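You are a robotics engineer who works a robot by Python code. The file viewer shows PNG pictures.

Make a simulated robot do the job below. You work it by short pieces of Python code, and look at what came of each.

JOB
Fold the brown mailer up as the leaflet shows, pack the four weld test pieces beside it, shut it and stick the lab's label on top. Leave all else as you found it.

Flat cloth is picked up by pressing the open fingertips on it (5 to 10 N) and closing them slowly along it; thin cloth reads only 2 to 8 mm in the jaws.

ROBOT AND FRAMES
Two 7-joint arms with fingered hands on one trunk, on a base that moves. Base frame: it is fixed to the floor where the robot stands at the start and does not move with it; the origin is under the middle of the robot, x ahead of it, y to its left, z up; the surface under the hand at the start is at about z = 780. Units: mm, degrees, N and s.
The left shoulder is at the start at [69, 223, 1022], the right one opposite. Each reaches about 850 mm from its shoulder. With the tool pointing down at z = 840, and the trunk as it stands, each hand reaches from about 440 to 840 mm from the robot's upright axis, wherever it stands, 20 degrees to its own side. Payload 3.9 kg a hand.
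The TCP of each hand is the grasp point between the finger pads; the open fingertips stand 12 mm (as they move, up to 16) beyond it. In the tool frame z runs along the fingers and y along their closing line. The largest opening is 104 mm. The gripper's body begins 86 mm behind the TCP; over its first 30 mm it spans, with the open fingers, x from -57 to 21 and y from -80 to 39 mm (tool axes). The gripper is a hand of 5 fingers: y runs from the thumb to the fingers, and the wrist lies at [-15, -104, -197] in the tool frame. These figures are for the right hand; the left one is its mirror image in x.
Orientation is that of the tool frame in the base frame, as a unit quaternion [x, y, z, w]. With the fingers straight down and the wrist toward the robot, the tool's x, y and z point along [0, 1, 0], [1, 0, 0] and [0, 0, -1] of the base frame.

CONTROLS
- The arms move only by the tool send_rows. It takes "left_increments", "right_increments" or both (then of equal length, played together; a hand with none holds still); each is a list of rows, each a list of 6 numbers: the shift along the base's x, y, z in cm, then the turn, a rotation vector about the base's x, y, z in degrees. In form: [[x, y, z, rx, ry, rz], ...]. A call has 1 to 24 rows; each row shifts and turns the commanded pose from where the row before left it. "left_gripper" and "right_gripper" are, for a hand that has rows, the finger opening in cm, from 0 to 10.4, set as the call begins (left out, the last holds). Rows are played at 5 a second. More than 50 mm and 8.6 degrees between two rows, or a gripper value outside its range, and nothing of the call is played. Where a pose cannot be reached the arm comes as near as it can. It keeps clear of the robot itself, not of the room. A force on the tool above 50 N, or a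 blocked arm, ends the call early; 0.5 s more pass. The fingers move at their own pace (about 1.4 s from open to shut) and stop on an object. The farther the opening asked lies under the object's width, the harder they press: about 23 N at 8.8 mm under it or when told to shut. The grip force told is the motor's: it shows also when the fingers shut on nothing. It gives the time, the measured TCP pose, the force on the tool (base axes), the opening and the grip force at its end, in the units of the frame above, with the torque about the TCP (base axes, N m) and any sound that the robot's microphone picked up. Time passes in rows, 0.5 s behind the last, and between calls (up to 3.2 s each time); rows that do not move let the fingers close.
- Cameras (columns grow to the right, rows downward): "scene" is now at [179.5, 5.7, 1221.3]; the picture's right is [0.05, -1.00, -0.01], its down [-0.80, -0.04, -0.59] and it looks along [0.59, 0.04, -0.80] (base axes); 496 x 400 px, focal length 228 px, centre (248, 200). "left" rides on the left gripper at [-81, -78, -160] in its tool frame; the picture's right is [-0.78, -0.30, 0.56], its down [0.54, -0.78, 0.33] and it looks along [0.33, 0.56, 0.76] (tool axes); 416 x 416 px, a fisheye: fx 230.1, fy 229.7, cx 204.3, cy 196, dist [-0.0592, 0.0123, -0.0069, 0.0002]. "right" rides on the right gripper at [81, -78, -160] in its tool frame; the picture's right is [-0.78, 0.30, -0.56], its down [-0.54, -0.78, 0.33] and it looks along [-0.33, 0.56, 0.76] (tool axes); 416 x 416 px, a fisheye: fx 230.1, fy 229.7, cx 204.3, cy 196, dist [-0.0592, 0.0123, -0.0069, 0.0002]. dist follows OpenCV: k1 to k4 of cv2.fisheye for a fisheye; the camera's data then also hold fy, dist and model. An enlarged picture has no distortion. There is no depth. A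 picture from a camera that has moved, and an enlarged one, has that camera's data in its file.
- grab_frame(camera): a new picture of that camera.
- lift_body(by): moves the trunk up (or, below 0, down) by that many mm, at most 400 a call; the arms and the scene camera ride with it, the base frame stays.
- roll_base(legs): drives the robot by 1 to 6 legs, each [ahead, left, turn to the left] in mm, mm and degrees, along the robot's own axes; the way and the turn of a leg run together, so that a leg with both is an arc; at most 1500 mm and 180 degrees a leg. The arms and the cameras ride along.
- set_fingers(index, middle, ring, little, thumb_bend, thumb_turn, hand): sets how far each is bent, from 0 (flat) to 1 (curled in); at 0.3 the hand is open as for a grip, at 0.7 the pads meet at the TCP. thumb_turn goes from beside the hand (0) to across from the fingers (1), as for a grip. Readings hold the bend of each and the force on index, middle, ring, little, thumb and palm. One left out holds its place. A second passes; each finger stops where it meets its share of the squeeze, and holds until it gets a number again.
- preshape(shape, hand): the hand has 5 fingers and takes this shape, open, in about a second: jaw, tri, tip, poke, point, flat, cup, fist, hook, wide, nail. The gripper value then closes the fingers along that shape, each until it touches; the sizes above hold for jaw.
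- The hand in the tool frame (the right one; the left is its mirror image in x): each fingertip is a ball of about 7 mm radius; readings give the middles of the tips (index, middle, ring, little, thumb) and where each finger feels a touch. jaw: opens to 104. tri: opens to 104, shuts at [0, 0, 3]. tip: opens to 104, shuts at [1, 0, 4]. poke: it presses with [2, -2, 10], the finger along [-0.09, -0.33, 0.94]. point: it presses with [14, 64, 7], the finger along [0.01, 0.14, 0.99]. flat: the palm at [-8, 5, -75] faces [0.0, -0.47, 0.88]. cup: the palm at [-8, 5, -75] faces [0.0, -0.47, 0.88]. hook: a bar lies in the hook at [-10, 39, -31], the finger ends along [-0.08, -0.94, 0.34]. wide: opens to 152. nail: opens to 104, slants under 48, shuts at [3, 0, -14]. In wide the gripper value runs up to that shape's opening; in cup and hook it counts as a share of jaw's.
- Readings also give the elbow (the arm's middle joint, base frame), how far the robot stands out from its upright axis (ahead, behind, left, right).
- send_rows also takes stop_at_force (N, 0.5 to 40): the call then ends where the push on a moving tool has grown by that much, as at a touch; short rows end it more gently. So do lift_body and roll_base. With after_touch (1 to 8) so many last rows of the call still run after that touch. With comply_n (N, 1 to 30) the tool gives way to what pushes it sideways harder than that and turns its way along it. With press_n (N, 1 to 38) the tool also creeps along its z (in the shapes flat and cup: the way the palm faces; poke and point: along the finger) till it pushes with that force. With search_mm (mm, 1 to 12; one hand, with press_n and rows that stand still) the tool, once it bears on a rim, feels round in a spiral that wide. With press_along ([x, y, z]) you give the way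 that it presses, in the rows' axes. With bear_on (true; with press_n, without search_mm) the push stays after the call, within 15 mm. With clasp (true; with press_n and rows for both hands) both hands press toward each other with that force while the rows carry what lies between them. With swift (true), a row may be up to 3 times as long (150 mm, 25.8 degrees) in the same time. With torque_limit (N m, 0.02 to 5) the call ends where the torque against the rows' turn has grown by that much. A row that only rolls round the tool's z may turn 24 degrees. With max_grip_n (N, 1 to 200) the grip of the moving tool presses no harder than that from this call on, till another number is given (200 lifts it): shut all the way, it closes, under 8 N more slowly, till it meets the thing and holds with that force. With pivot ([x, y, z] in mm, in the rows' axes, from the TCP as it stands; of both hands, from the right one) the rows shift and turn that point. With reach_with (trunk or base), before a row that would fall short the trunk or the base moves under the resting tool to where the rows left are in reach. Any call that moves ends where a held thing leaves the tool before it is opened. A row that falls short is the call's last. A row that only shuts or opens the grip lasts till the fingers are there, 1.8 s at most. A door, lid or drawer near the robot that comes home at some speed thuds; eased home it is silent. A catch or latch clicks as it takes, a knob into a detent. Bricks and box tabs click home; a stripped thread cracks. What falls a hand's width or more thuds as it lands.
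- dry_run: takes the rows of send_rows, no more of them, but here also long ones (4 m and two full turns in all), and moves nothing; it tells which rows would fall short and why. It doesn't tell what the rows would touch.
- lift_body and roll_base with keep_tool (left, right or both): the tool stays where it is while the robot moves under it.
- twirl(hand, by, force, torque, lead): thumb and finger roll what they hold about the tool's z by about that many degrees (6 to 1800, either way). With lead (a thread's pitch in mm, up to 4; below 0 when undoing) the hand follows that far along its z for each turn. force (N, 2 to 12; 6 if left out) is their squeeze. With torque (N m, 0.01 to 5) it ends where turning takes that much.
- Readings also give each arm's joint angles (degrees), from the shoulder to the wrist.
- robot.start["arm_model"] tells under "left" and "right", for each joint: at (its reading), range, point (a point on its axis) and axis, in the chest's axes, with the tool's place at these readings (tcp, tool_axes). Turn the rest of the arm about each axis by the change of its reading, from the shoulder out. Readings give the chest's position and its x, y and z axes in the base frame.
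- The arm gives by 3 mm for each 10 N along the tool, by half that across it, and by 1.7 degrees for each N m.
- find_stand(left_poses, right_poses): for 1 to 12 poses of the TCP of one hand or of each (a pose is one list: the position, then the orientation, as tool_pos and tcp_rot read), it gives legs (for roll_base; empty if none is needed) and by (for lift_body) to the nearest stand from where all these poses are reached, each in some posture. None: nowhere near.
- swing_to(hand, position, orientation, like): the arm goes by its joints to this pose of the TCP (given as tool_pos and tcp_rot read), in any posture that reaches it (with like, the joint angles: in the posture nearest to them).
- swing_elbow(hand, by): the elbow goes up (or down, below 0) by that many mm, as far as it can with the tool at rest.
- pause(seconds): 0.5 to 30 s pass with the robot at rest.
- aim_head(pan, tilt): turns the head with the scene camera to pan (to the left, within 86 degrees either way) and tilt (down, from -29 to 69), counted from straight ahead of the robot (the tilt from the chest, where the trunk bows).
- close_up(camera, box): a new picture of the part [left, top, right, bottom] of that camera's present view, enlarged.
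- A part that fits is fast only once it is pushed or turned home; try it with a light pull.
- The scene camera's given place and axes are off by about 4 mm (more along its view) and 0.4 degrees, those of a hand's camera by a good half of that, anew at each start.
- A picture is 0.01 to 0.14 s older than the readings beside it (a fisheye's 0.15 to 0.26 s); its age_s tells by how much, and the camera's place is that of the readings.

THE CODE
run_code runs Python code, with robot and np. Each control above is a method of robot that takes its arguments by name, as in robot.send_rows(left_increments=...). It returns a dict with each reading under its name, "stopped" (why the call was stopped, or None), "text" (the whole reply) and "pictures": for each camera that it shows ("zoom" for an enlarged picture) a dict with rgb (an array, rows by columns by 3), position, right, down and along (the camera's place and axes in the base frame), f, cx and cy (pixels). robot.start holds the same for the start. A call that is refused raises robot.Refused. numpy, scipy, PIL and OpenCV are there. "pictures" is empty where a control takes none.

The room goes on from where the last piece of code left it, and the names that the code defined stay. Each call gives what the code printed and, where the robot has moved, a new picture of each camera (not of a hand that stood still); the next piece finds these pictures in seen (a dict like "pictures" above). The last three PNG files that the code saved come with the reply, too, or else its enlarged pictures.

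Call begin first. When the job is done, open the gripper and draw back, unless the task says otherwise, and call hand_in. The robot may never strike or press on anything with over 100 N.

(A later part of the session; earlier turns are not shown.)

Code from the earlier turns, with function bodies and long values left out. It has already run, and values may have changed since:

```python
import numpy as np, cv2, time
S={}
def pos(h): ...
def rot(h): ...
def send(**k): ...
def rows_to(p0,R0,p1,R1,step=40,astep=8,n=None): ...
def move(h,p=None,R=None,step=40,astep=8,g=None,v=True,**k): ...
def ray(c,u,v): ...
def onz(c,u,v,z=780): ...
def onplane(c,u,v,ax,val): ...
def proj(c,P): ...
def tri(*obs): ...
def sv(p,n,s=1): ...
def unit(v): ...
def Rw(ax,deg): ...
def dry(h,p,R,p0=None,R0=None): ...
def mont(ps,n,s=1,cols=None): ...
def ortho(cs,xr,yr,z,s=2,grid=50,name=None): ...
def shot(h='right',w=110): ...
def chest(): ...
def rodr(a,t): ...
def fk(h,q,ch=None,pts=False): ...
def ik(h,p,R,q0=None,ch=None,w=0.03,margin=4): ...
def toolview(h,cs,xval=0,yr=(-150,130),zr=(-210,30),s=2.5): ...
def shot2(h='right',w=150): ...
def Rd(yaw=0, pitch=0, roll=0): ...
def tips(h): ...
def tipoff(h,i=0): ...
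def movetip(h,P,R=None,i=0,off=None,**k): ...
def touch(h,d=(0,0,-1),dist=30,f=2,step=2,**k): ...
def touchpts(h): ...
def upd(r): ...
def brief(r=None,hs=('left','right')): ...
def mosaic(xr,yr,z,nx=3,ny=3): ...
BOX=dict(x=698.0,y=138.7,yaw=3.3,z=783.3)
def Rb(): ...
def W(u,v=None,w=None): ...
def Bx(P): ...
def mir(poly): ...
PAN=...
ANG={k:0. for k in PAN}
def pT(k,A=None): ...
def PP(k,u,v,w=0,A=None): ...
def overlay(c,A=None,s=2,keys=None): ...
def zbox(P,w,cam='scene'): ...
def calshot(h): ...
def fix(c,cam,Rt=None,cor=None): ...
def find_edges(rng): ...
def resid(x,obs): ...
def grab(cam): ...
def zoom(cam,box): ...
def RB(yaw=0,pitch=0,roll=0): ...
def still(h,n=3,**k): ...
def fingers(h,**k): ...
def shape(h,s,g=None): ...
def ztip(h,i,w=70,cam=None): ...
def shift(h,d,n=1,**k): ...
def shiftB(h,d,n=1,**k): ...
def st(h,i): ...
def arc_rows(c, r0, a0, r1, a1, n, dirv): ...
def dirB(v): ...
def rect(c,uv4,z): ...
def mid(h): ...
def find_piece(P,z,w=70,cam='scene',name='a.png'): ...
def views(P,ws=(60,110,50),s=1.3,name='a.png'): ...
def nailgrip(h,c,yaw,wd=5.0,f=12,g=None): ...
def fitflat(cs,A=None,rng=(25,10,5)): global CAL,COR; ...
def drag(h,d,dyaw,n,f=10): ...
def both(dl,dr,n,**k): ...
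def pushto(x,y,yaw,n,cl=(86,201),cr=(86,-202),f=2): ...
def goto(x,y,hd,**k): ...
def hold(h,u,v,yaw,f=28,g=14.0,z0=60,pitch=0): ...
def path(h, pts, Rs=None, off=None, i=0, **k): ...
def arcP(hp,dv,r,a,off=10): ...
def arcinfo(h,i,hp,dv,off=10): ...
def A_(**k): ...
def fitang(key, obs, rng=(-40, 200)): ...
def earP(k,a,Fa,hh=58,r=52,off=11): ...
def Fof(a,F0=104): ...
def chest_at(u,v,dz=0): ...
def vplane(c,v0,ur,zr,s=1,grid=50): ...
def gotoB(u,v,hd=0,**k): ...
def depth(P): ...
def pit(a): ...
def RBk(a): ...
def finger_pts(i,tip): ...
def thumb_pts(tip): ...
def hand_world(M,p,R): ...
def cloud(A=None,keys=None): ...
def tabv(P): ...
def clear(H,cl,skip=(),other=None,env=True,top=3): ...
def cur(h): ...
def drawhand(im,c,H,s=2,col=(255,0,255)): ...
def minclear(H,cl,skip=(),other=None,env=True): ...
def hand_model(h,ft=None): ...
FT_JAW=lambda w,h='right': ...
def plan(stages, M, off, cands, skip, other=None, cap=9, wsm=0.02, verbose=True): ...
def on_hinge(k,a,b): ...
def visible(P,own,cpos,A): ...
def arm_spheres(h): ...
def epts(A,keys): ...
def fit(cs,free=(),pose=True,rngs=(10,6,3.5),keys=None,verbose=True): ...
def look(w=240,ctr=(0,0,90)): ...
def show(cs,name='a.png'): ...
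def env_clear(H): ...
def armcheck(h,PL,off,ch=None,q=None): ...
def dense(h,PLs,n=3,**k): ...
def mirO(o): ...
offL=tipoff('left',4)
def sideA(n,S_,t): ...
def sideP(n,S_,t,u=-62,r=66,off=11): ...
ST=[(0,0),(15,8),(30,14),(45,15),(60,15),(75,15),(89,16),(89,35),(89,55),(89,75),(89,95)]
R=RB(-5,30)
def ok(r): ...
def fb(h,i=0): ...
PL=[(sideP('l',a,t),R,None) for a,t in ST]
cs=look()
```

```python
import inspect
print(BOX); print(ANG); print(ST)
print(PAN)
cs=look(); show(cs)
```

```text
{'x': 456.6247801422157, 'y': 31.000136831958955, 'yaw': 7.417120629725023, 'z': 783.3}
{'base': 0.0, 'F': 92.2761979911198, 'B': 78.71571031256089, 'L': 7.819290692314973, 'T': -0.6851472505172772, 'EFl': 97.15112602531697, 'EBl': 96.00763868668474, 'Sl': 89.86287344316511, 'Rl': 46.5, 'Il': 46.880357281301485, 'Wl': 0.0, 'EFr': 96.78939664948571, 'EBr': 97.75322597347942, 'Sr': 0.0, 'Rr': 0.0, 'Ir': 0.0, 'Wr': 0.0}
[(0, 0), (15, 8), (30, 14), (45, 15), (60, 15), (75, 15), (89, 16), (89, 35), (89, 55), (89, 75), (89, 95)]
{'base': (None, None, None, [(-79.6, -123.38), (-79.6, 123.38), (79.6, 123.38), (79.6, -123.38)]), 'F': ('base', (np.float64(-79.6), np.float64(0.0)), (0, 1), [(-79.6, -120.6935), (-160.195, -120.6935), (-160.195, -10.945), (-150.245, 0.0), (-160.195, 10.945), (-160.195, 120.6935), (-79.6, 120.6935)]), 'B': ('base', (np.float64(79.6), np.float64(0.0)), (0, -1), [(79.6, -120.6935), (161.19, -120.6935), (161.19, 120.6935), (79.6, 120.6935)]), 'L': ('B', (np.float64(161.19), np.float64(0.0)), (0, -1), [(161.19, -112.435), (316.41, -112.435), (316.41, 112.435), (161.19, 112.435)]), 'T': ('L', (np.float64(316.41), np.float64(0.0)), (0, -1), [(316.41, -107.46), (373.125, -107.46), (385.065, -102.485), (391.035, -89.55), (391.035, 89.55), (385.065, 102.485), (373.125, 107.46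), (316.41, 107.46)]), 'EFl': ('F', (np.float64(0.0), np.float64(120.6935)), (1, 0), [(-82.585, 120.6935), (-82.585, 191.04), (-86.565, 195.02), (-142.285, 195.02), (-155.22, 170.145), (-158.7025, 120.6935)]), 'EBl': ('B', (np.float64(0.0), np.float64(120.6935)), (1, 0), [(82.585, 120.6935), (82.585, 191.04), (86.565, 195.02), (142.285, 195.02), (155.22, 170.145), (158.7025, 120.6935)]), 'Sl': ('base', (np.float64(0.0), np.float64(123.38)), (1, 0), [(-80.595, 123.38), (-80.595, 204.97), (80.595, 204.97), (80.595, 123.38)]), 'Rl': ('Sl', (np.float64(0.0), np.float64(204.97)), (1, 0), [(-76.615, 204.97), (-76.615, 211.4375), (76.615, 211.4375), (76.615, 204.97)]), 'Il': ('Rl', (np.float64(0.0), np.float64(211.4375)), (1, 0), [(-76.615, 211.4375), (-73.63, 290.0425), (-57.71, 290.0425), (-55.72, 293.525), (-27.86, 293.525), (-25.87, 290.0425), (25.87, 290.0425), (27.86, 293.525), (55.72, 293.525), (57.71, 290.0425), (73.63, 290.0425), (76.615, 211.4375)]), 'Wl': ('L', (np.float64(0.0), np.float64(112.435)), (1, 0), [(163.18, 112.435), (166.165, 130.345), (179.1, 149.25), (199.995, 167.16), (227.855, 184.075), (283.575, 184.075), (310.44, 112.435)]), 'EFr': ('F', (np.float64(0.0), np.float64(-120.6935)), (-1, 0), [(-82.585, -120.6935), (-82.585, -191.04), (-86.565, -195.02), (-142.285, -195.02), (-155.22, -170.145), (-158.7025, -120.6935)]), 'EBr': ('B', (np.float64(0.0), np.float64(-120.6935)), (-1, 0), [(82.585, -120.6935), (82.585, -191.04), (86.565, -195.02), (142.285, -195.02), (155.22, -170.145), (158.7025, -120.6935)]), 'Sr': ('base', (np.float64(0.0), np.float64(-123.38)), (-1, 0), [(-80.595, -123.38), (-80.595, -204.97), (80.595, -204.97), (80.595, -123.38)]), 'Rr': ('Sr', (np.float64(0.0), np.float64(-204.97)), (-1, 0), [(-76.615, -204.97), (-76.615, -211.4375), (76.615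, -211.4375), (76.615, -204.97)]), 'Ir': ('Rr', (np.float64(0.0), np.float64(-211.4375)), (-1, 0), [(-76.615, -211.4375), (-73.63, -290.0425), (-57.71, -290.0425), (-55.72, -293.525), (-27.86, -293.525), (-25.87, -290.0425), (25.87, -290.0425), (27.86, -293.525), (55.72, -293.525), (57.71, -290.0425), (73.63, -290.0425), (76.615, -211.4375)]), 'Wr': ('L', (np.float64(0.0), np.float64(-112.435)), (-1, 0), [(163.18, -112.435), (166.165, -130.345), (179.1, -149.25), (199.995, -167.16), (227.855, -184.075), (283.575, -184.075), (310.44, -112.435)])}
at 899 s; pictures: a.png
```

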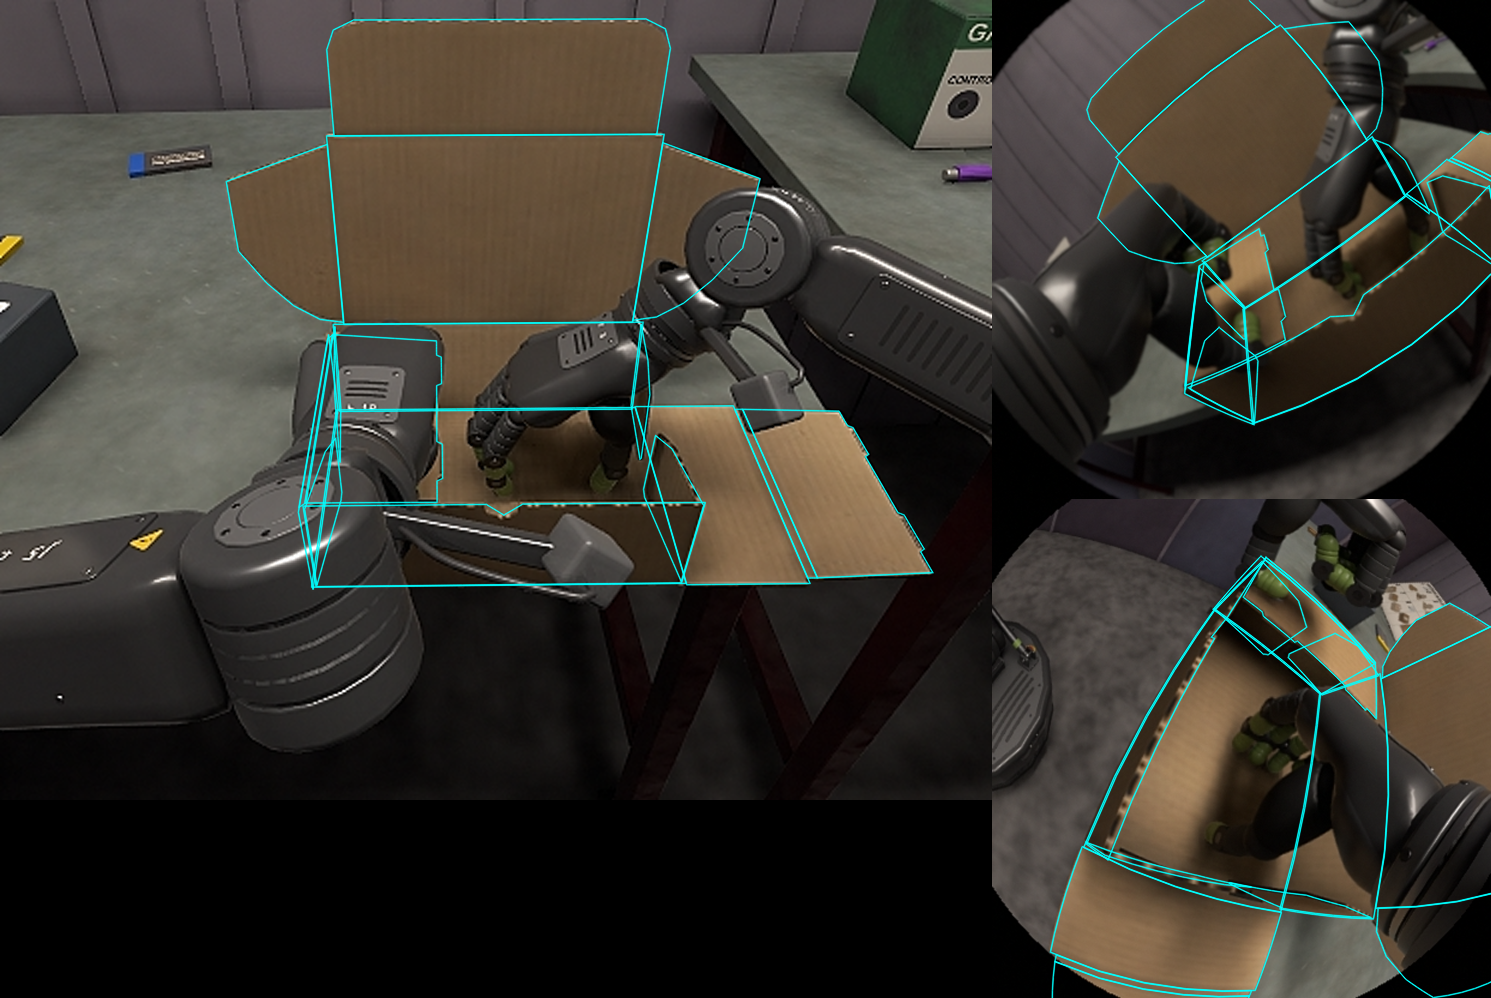

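```python
h='left'; st(h,4)
pts=[sideP('l',89,75),sideP('l',89,55),sideP('l',80,50),sideP('l',68,48),sideP('l',55,48),sideP('l',42,45)]
for P in pts: print(Bx(P).round())
r=path(h,pts[:3],i=4); st(h,4)
r=path(h,pts[3:],i=4); st(h,4)
cs=look(); ANG.update(Sl=55,Rl=28,Il=28); fit(cs,['Sl','Rl','Il','F','B','L'],rngs=(18,10,6,3.5)); show(cs)
```

```text
tip [-61.   56.2  91.6] F [0.1 0.7 4.3] ff [0.0, 0.0, 0.0, 0.0, 3.9, 0.0] touch rel [-14.2   2.1 -11. ]
[-62.  60. 114.]
[-62.  74. 133.]
[-62. 101. 143.]
[-62. 134. 145.]
[-62. 166. 139.]
[-62. 200. 125.]
tip [-60.3  99.7 140.7] F [-0.3 -0.3  0.3] ff [0.0, 0.1, 0.0, 0.0, 0.3, 0.0] touch rel None
tip [-63.1 201.8 125.4] F [ 0.7  0.5 -0.1] ff [0.0, 0.1, 0.0, 0.1, 0.0, 0.0] touch rel None
n 496 med 0.45 {'x': 457.3, 'y': 32.1, 'yaw': 7.2, 'z': 783.3} {'Sl': 66.0, 'Rl': 15.8, 'Il': 35.2, 'F': 92.0, 'B': 79.3, 'L': 7.6}
at 902 s; pictures: scene, left, a.png
```

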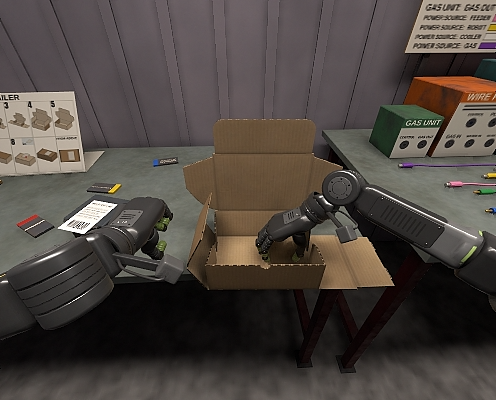

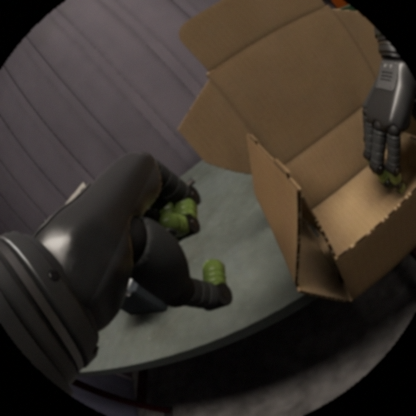

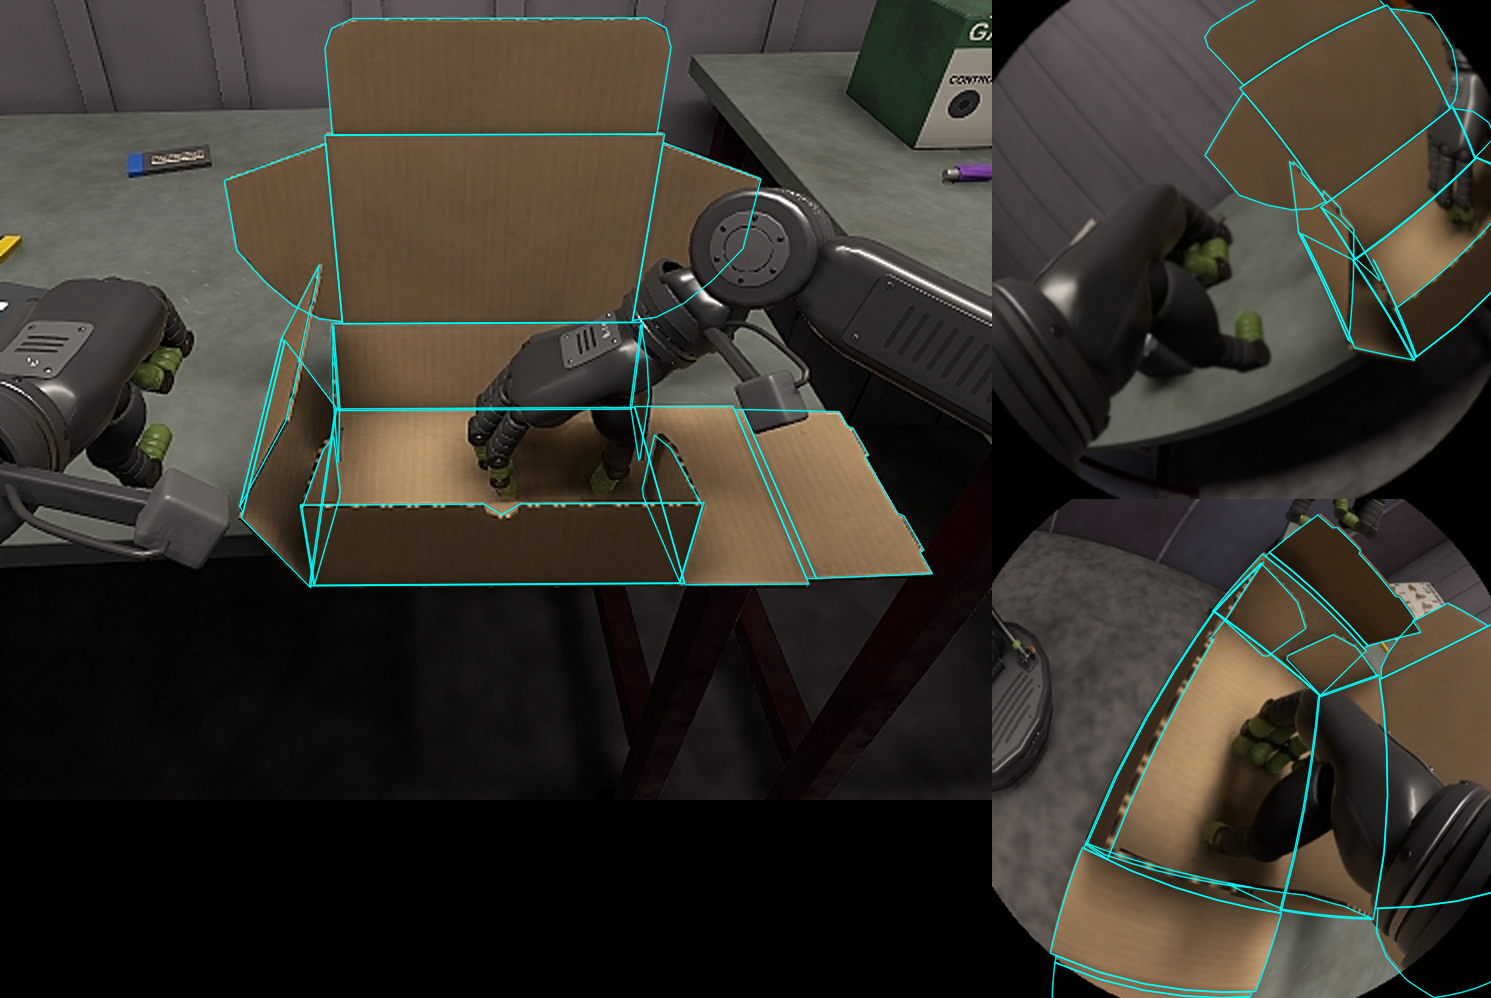

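```python
print(FT_JAW(60), FT_JAW(20))
def jawft(h,g):
    ft=np.array(FT_JAW(g),float).copy()
    if h=='left': ft[:,0]*=-1
    return ft
def rollpose(n,S_,t,r,g,pit,u=-8):
    h='left' if n=='l' else 'right'; s=1 if n=='l' else -1
    ft=jawft(h,g); R=RB(-90*s,pit); P=sideP(n,S_,t,u=u,r=r,off=8.5)
    return P-R.apply(ft[1]),R,ft
RS=[(66,40,55,60,20),(66,51,55,60,20),(78,55,55,60,20),(89,60,54,60,20),(90,80,52,60,20),(90,95,52,58,20),(90,115,52,55,18),(90,135,52,44,14),(90,155,52,28,10),(90,170,52,17,6),(90,180,52,9,3)]
other=cur('right'); q=None
for S_,t,r_,g,pit in RS:
    p,R,ft=rollpose('l',S_,t,r_,g,pit); H=hand_world(hand_model('left',ft),p,R)
    A=A_(**sideA('l',S_,t)); q,e=ik('left',p,R,q)
    print(S_,t,'fing',Bx(p+R.apply(ft[1])).round(),'th',Bx(p+R.apply(ft[4])).round(),clear(H,cloud(A),skip=(3,13,23),other=other,top=4),q.round(),e)
```

```text
[[  6.   37.    4. ]
 [-11.   37.    4. ]
 [-27.   37.    0. ]
 [-43.   37.  -15. ]
 [  0.  -37.    2.5]] [[  6.   17.    4. ]
 [-11.   17.    4. ]
 [-27.   17.    0. ]
 [-43.   17.  -15. ]
 [  0.  -17.    2.5]]
66 40 fing [ -8. 149. 135.] th [-19. 219. 111.] [('m2-Il', -4.1), ('r2-Il', -2.2), ('i2-Il', 0.6), ('l2-Il', 7.0)] [  68.   28.  -18.   84.   96. -100.  -47.] 0.0
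66 51 fing [ -8. 138. 132.] th [-19. 208. 108.] [('m2-Il', -0.9), ('r2-Il', 1.3), ('i2-Il', 3.2), ('l2-Il', 12.3)] [ 68.  27. -19.  85.  96. -99. -47.] 0.0
78 55 fing [ -8. 107. 130.] th [-19. 177. 106.] [('m2-Il', 3.8), ('r2-Il', 6.1), ('i2-Il', 6.9), ('l3-Il', 15.6)] [ 68.  24. -21.  86.  93. -97. -44.] 0.0
89 60 fing [ -8.  79. 120.] th [-19. 149.  97.] [('m2-Il', 7.9), ('i2-Il', 9.9), ('r2-Il', 10.6), ('l3-Il', 17.4)] [ 68.  22. -22.  86.  91. -94. -43.] 0.0
90 80 fing [ -8.  69. 102.] th [-19. 139.  78.] [('t3-Sl', 6.3), ('m2-Il', 12.3), ('i2-Il', 12.5), ('r2-Il', 14.9)] [ 66.  21. -23.  87.  90. -93. -45.] 0.0
90 95 fing [-8. 66. 88.] th [-19. 134.  65.] [('t3-Sl', 1.4), ('t2-Sl', 10.2), ('t2-Rl', 12.9), ('i2-Il', 13.2)] [ 64.  20. -24.  87.  89. -92. -46.] 0.0
90 115 fing [-8. 68. 69.] th [-19. 134.  49.] [('t3-Sl', 0.9), ('t2-Sl', 9.3), ('l3-Il', 12.6), ('i2-Il', 12.8)] [ 63.  21. -25.  87.  87. -91. -47.] 0.0
90 135 fing [-8. 75. 52.] th [-19. 132.  39.] [('t3-Sl', -1.0), ('t2-Sl', 8.0), ('l3-Il', 8.5), ('i2-Il', 11.8)] [ 64.  21. -27.  87.  85. -92. -46.] 0.0
90 155 fing [-8. 88. 38.] th [-19. 130.  32.] [('t3-Sl', -2.9), ('l3-Il', 3.7), ('t2-Sl', 6.1), ('i2-Il', 9.9)] [ 64.  21. -29.  87.  83. -93. -46.] 0.0
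90 170 fing [ -8. 101.  31.] th [-19. 132.  30.] [('t3-Sl', -1.4), ('l3-Il', 0.1), ('t2-Sl', 6.7), ('i2-Il', 7.6)] [ 66.  22. -31.  87.  81. -95. -45.] 0.0
90 180 fing [ -8. 109.  29.] th [-19. 132.  29.] [('l3-EBl', -4.1), ('t3-Sl', -0.4), ('i2-EFl', 3.5), ('t2-Sl', 6.3)] [ 67.  22. -33.  87.  80. -96. -44.] 0.0
at 902 s; pictures: none, as the robot has not moved
```

```python
h='left'
ok(shiftB(h,[0,25,30],2)); shape(h,'jaw',6.2)
p,R,ft=rollpose('l',60,35,55,60,20)
ok(move(h,p+Rb().apply([0,25,15]),R,v=False)); 
p,R,ft=rollpose('l',62,38,55,60,20); ok(move(h,p,R,step=15)); print(np.array(S['left_fingertips']))
cs=look(); show(cs)
```

```text
left pos [412.1 225.8 909.2] tip [410.1 188.3 918.3] F [-0.6, -0.7, -0.6] gap 64.1 ff [0.0, 0.0, 0.0, 0.0, 0.0, 0.1] J [84, 47, -53, 84, 122, -79, -55] touch None
[[ -6.5  37.9   3.9]
 [ 11.1  38.3   4.3]
 [ 26.8  39.2   0.3]
 [ 41.9  36.7 -10.6]
 [  0.2 -38.5   3.6]]
at 911 s; pictures: scene, left, a.png
```

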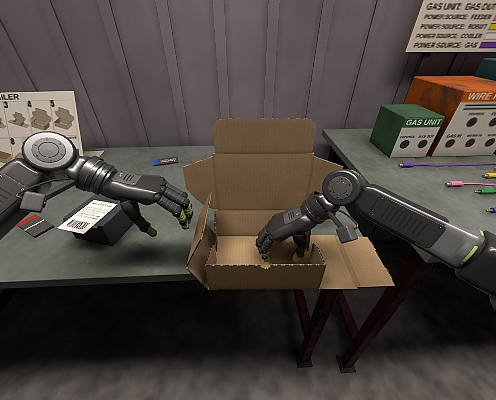

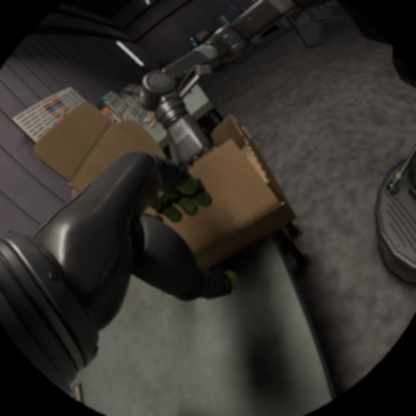

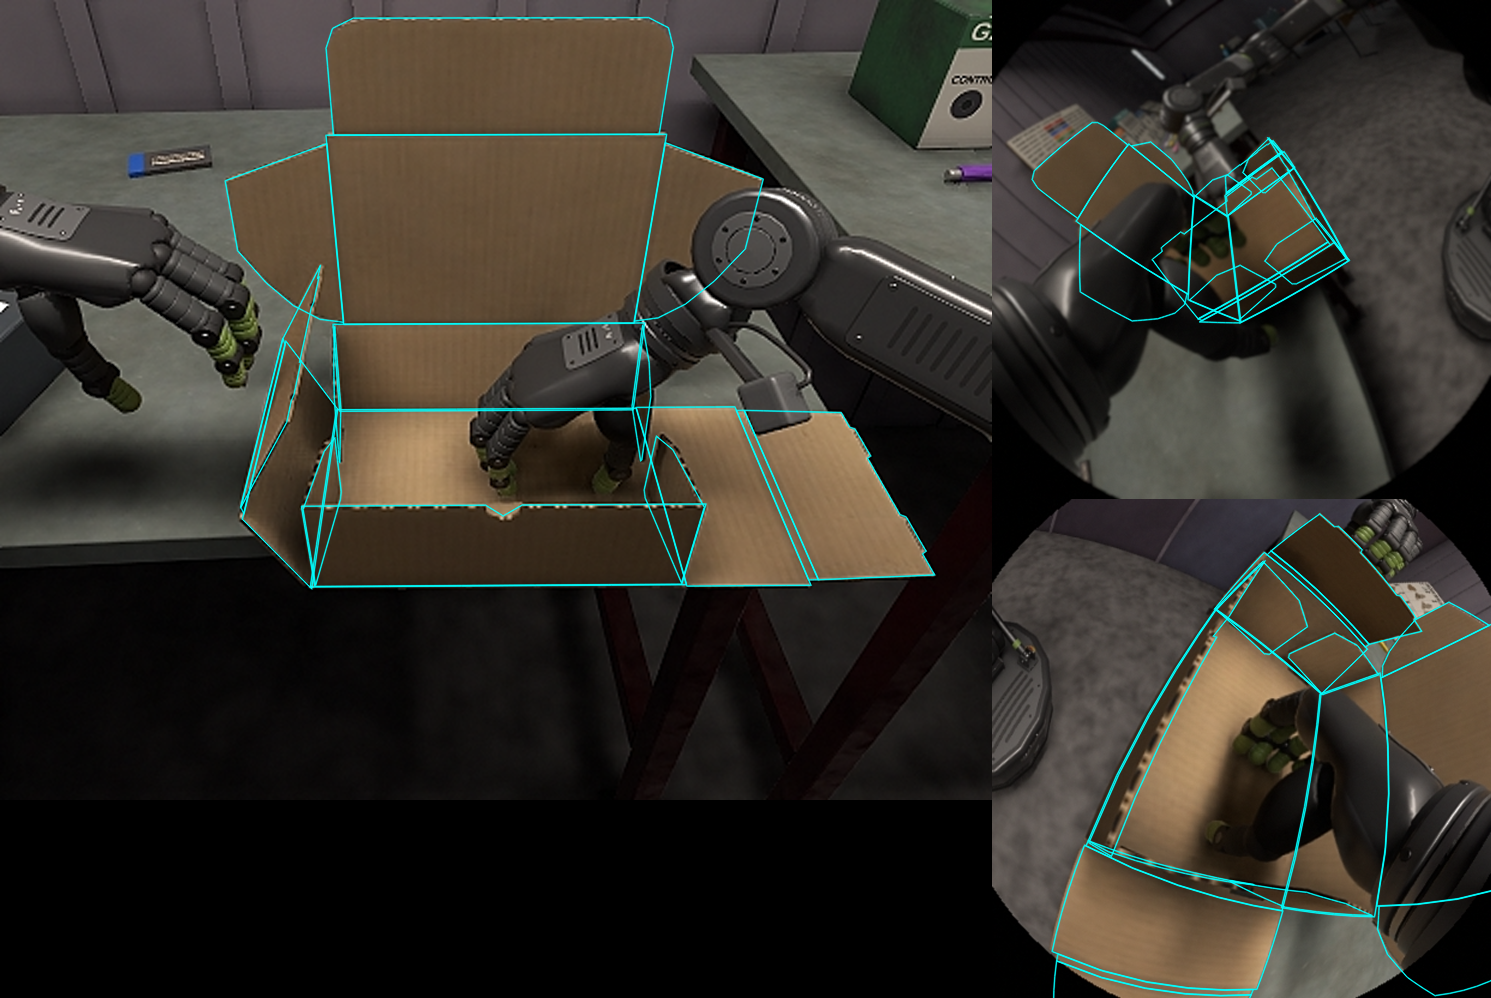

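```python
def rollstep(n,S_,t,r_,g,pit,u=-8,f=10,step=6,setg=False):
    h='left' if n=='l' else 'right'
    p,R,ft=rollpose(n,S_,t,r_,g,pit,u)
    r=move(h,p,R,step=step,astep=3,v=False,stop_at_force=f,g=(g/10 if setg else None))
    print(S_,t,end=' '); fb(h,1); 
    if r.get('stopped') or any('heard' in l or 'sound' in l for l in r['text'].split('\n')): brief(r,())
    return r
for a in [(66,51,55,60,20),(78,55,55,60,20),(89,60,54,60,20),(90,80,52,60,20),(90,95,52,60,20)]:
    r=rollstep('l',*a)
    if r.get('stopped'): break
cs=look(); ANG.update(sideA('l',90,95)); fit(cs,['Sl','Rl','Il','F','B','L']); show(cs)
```

```text
66 51 tip [ -4.7 137.2 133.5] F [ 0.1 -0.4 -0.6] ff [0.0, 0.1, 0.1, 0.1, 0.1, 0.1]
78 55 tip [ -8.4 105.4 128.4] F [-0.3  0.9  0.1] ff [0.3, 0.0, 0.0, 0.0, 0.0, 0.0]
89 60 tip [ -7.8  78.5 121.3] F [0.  0.  0.4] ff [0.6, 0.0, 0.1, 0.1, 0.0, 0.1]
90 80 tip [ -9.3  67.1 103.3] F [-0.  -0.3  1.3] ff [0.0, 1.2, 0.1, 0.0, 0.1, 0.1]
90 95 tip [-6.  64.  88.5] F [1.1 1.4 2.4] ff [0.0, 2.9, 0.0, 0.1, 0.0, 0.1]
n 427 med 0.47 {'x': 457.5, 'y': 32.0, 'yaw': 7.1, 'z': 783.3} {'Sl': 89.8, 'Rl': 62.2, 'Il': 29.5, 'F': 92.3, 'B': 78.9, 'L': 8.4}
at 918 s; pictures: scene, left, a.png
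```

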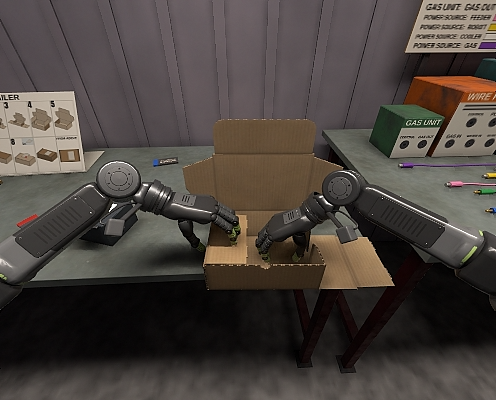

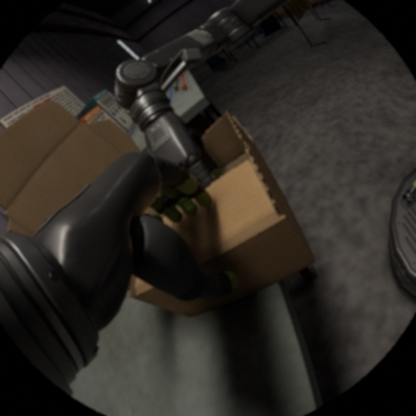

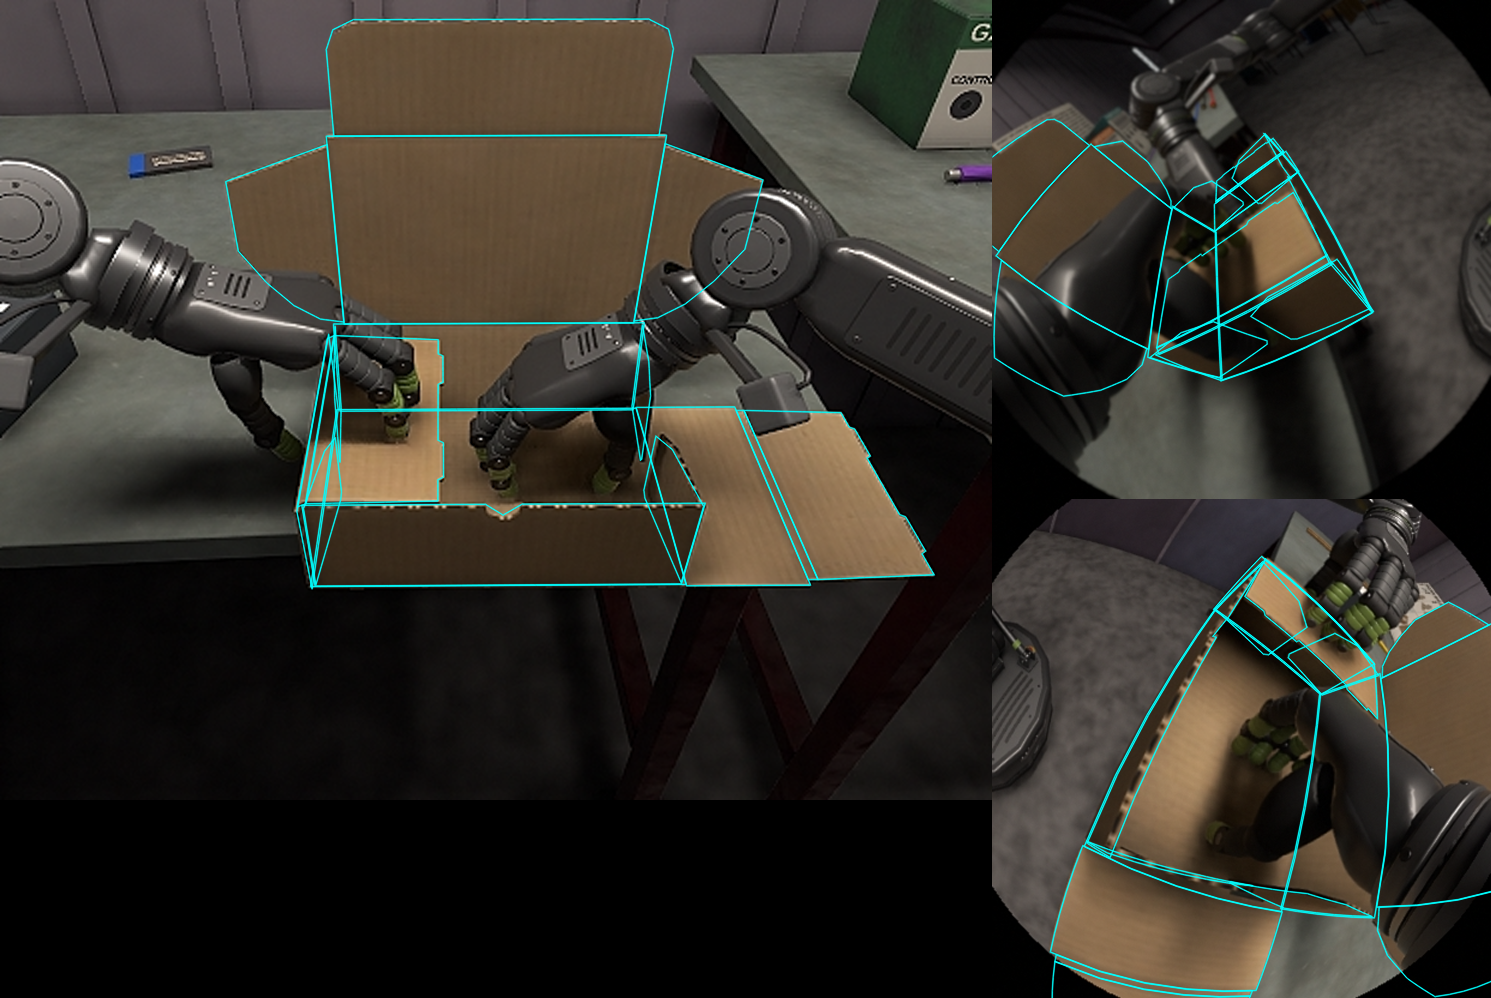

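```python
def rollpose2(n,t,r,pit,u=-8,vth=134.5):
    # gap chosen so that the thumb centre is at vth
    h='left' if n=='l' else 'right'; s=1 if n=='l' else -1
    R=RB(-90*s,pit); a=np.radians(t)
    P=W(u,s*(117.5-r*np.sin(a)+8.5*np.cos(a)),81+r*np.cos(a)+8.5*np.sin(a))
    g=(vth-s*Bx(P)[1])/np.cos(np.radians(pit))-15
    ft=jawft(h,g); return P-R.apply(ft[1]),R,g
def rollstep2(n,t,r_,pit,u=-8,vth=134.5,f=14,**k):
    h='left' if n=='l' else 'right'
    p,R,g=rollpose2(n,t,r_,pit,u,vth)
    r=move(h,p,R,step=5,astep=3,v=False,stop_at_force=f)
    if r.get('stopped'): brief(r,(h,)); return r
    if abs(S[h+'_finger_gap']-g)>3.2: r=still(h,2,**{h+'_gripper':max(0,g)/10},**k)
    print(t,'g',round(g,1),S[h+'_finger_gap'],'th',Bx(tips(h)[4]).round(1),end=' '); fb(h,1); brief(r,())
    return r
for t,pit in [(105,20),(115,19),(125,17),(134,15),(142,13)]:
    r=rollstep2('l',t,52,pit)
    if r.get('stopped'): break
cs=look(); ANG.update(Rl=80,Il=60); fit(cs,['Sl','Rl','Il','F','B','L']); show(cs)
```

```text
105 g 58.9 61.4 th [-19.2 134.2  49.8] tip [-8.  63.2 75.3] F [ 0.1 -1.7  2.6] ff [0.5, 2.8, 0.0, 0.1, 0.0, 0.1]
115 g 56.6 59.2 th [-19.6 136.2  43.3] tip [-9.5 67.3 67.2] F [-0.1 -0.5  0.4] ff [0.5, 1.1, 0.1, 0.0, 0.0, 0.0]
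125 g 52.4 53.1 th [-18.9 135.7  39.9] tip [-8.1 69.8 59. ] F [-0.8 -1.3  2.4] ff [0.9, 1.4, 0.0, 0.1, 0.0, 0.0]
134 g 47.4 47.9 th [-19.1 134.9  35.2] tip [-7.6 74.3 50.8] F [-0.9 -1.9  3.5] ff [1.4, 2.4, 0.0, 0.1, 0.0, 0.0]
142 g 42.2 44.1 th [-18.  130.7  36.3] tip [-8.2 73.6 49.1] F [ 0.4 -1.8  6. ] ff [3.7, 2.2, 1.3, 0.1, 1.9, 0.1]
n 384 med 0.49 {'x': 456.4, 'y': 31.7, 'yaw': 7.3, 'z': 783.3} {'Sl': 87.8, 'Rl': 58.0, 'Il': 77.3, 'F': 91.8, 'B': 81.8, 'L': 7.0}
at 927 s; pictures: scene, left, a.png
```

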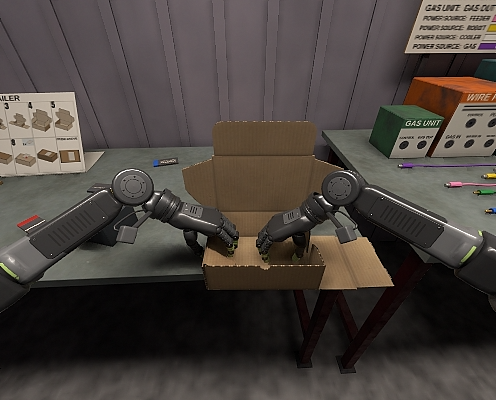

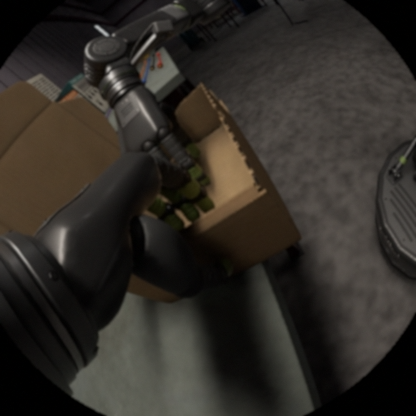

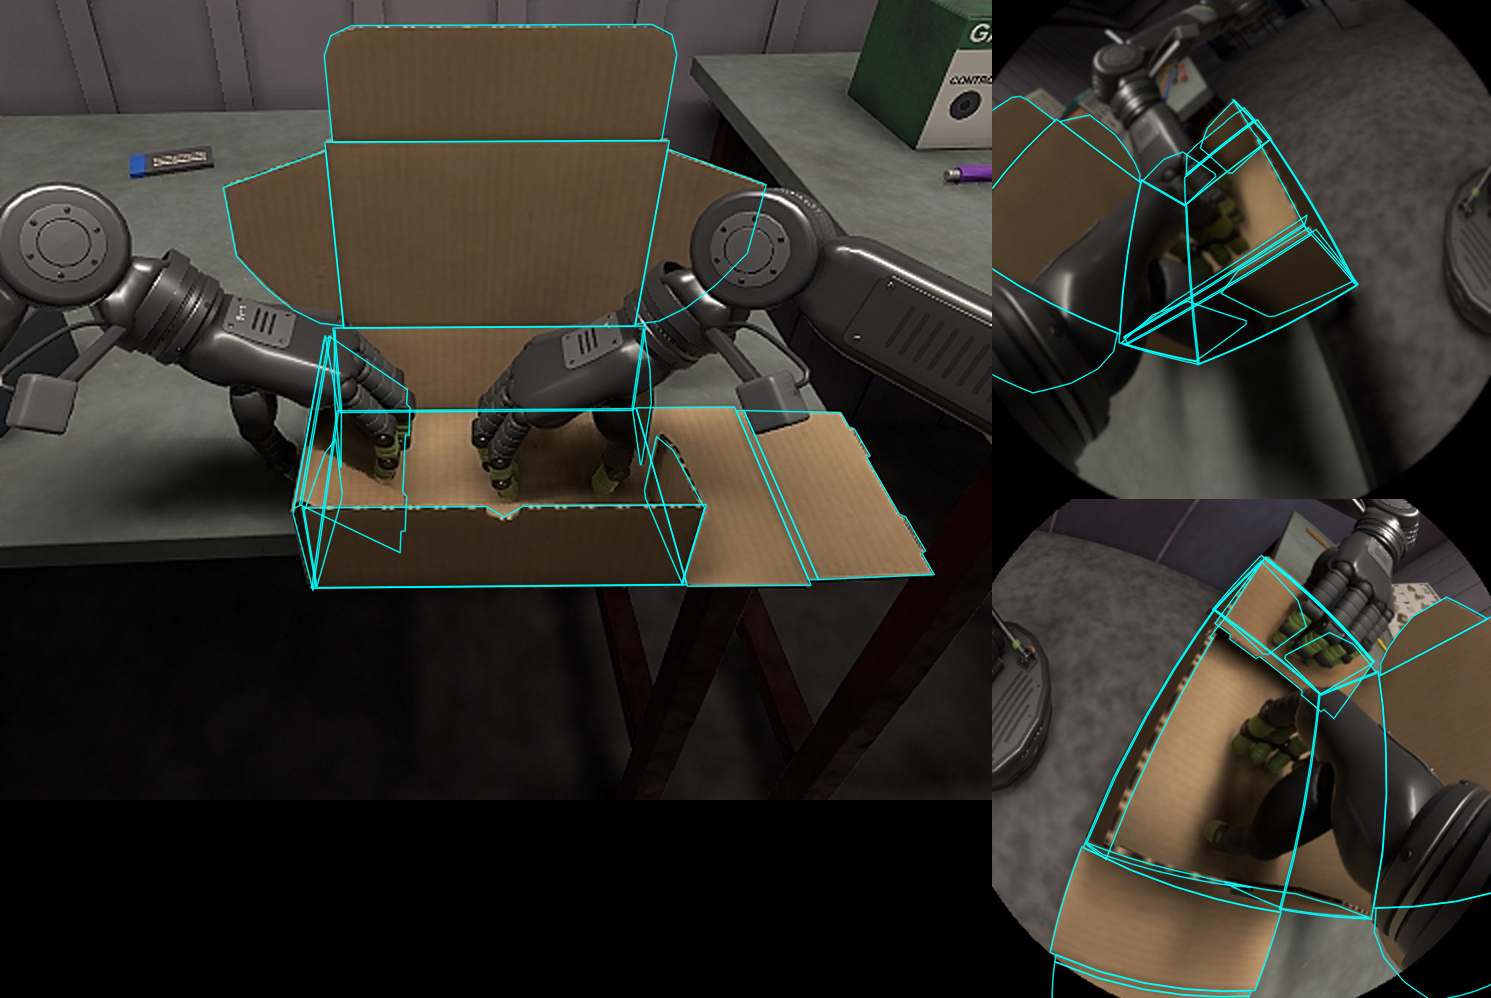

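```python
for t,pit in [(148,12),(154,10),(160,9),(166,7)]:
    r=rollstep2('l',t,52,pit,vth=135)
    if r.get('stopped'): break
cs=look(); ANG.update(Rl=75,Il=85); fit(cs,['Sl','Rl','Il','F','B','L']); show(cs)
```

```text
148 g 38.4 44.9 th [-18.5 132.5  36.9] tip [-7.6 75.8 47.5] F [ 2.5 -5.5  9.7] ff [4.4, 4.0, 2.5, 0.0, 0.6, 0.0]
154 g 33.7 44.9 th [-18.3 131.4  35.4] tip [-8.  75.  44.1] F [ 3.4 -7.4 16.7] ff [7.8, 6.8, 2.2, 0.0, 0.2, 0.1]
  | stopped in row 2 (left hand): the held thing left the tool; the commanded pose is now the measured one
left pos [425.7 138.1 826.7] tip [423.9 105.1 828.7] F [0.6, -4.9, 4.5] gap 44.5 ff [4.2, 3.2, 0.0, 0.0, 0.1, 0.0] J [82, 37, -63, 88, 107, -70, -47] touch [array([423.4, 108.3, 825.3]), array([440.4, 110.3, 824.8]), None, None, None]
n 381 med 0.45 {'x': 456.4, 'y': 31.8, 'yaw': 7.3, 'z': 783.3} {'Sl': 88.5, 'Rl': 44.0, 'Il': 98.1, 'F': 91.8, 'B': 82.1, 'L': 7.0}
at 932 s; pictures: scene, left, a.png
```

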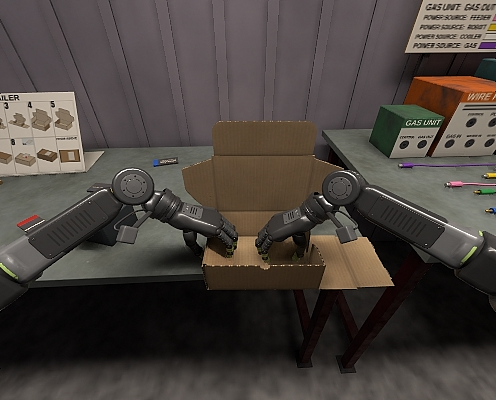

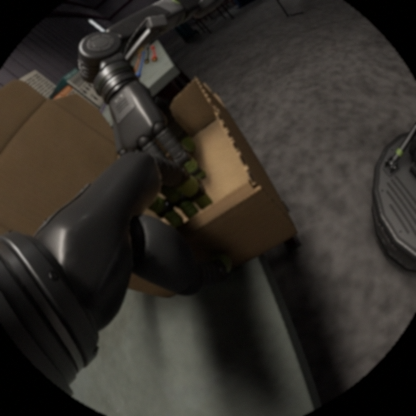

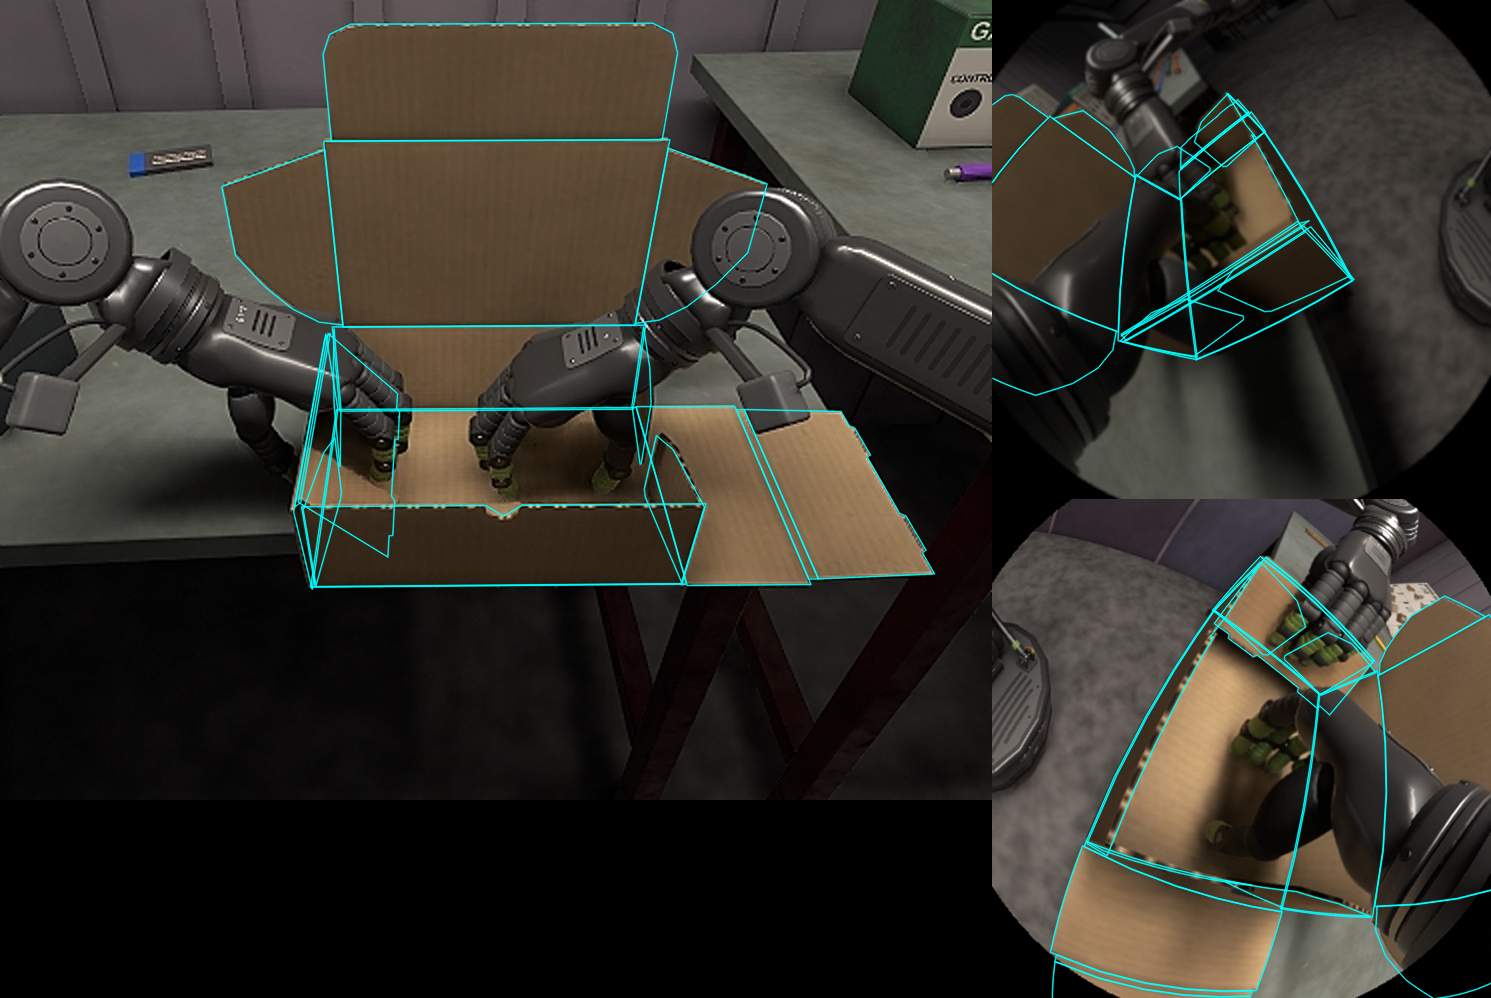

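```python
c1=zbox(W(0,110,70),70); c2=zbox(W(0,110,60),130,'right'); c3=zbox(W(0,115,70),190,'left')
mont([c1,c2,c3],'a.png',s=1.5)
print(S['left_gripper_force'],S['left_bend'],S['left_ft_torque'], S['right_force'])
```

```text
5.0 [0.51, 0.5, 0.51, 0.55, 0.57, 1.0] [-0.12, -0.05, -0.04] [-0.5, 1.4, 22.5]
at 932 s; pictures: none, as the robot has not moved
```

```python
print([c['rgb'].shape for c in (c1,c2,c3)])
mont([c1,c2,c3],'b.png',s=1.3)
```

```text
[(400, 496, 3), (416, 416, 3), (416, 416, 3)]
at 932 s; pictures: b.png
```

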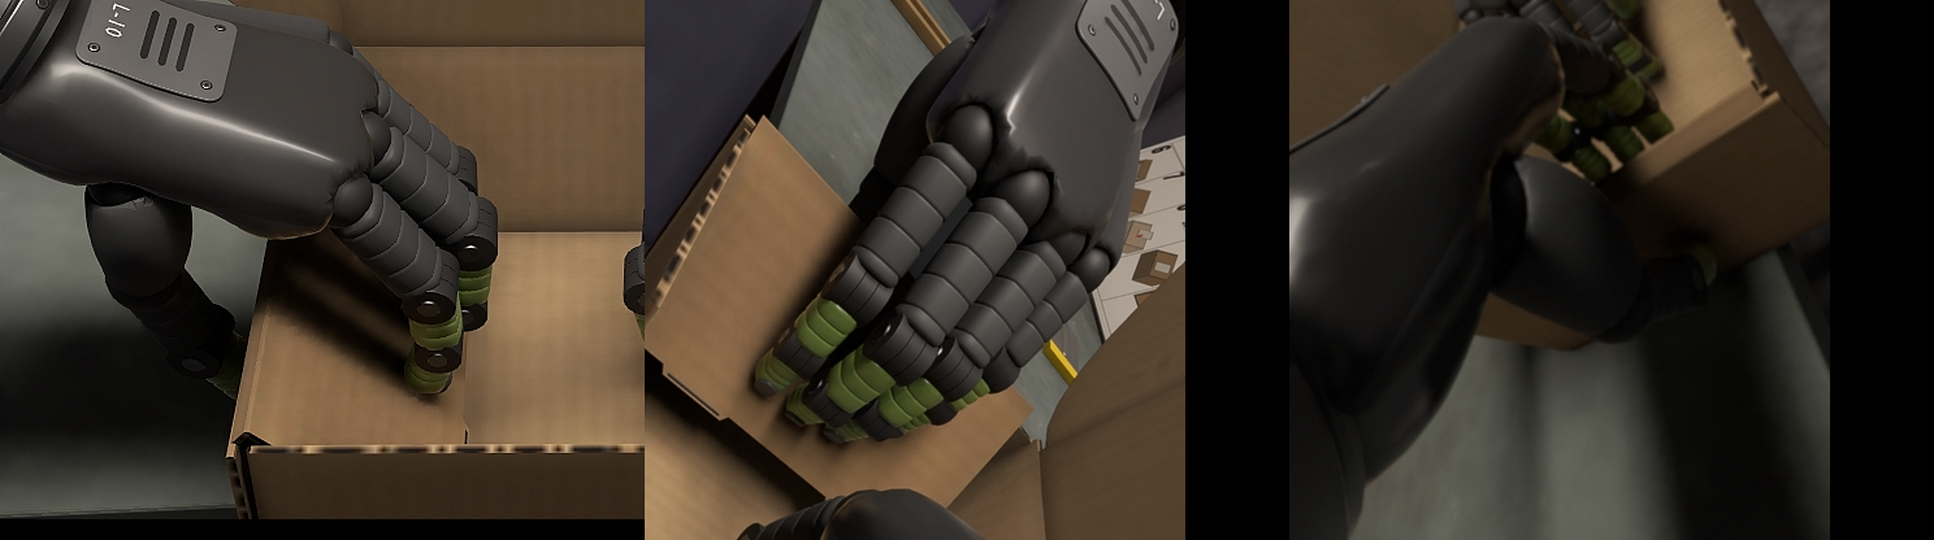

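```python
fit(look(),['EBr','EFr','B','L'])
oth=cur('left')
def earpose(B_,g,u=20,w=46,roll=-8,pit=0):
    R=RB(92,pit,roll); P=W(u,-113,w); d=B_-82
    Rr=Rw(Rb().apply([0,-1,0]),d); H=W(79.6,0,-1.5)
    return Rr.apply(P-H)+H,Rr*R
q=None
for B_,g,w in [(82,40,110),(82,40,70),(82,40,46),(82,3,46),(90,3,46)]:
    p,R=earpose(B_,g,w=w); H=hand_world(hand_model('right',FT_JAW(g)),p,R); q,e=ik('right',p,R,q)
    print(B_,g,w,Bx(p).round(),clear(H,cloud(A_(B=B_)),other=oth,top=6,skip=(3,13,23,33,43) if g<5 else ()),q.round(),e)
print(Bx(pos('right')))
```

```text
n 380 med 0.47 {'x': 456.4, 'y': 31.8, 'yaw': 7.3, 'z': 783.3} {'EBr': 97.6, 'EFr': 98.5, 'B': 82.1, 'L': 7.1}
82 40 110 [  20. -113.  110.] [('l3-L', 24.3), ('l2-L', 24.8), ('i3-table', 101.0), ('m1-o_r1', 122.9), ('t2-neigh', 183.6), ('m1-disp', 403.7)] [ 97.  41. -68.  81. 108. -79. -54.] 0.0
82 40 70 [  20. -113.   70.] [('i3-EBr', 16.6), ('t3-EBr', 18.3), ('m3-EBr', 19.1), ('r3-EBr', 21.6), ('l3-L', 23.6), ('l2-L', 24.1)] [ 93.  41. -69.  83. 106. -75. -56.] 0.0
82 40 46 [  20. -113.   46.] [('i3-EBr', 16.7), ('t3-EBr', 17.9), ('m3-EBr', 19.5), ('l3-B', 21.3), ('r3-EBr', 22.0), ('l2-B', 22.8)] [ 90.  42. -70.  83. 105. -73. -57.] 0.0
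82 3 46 [  20. -113.   46.] [('i2-EBr', 4.5), ('t2-EBr', 5.2), ('m2-EBr', 12.9), ('i1-EBr', 14.4), ('r2-EBr', 16.3), ('l2-EBr', 19.0)] [ 90.  42. -70.  83. 105. -73. -57.] 0.0
90 3 46 [  14. -113.   37.] [('i2-EBr', 4.5), ('t2-EBr', 5.2), ('i2-EFr', 7.7), ('i1-EFr', 12.4), ('m2-EBr', 12.9), ('r2-EBr', 16.3)] [ 88.  46. -70.  92. 100. -65. -56.] 0.0
[ -3.12874689 -46.36825857  11.5       ]
at 932 s; pictures: 1128_zoom.png
```

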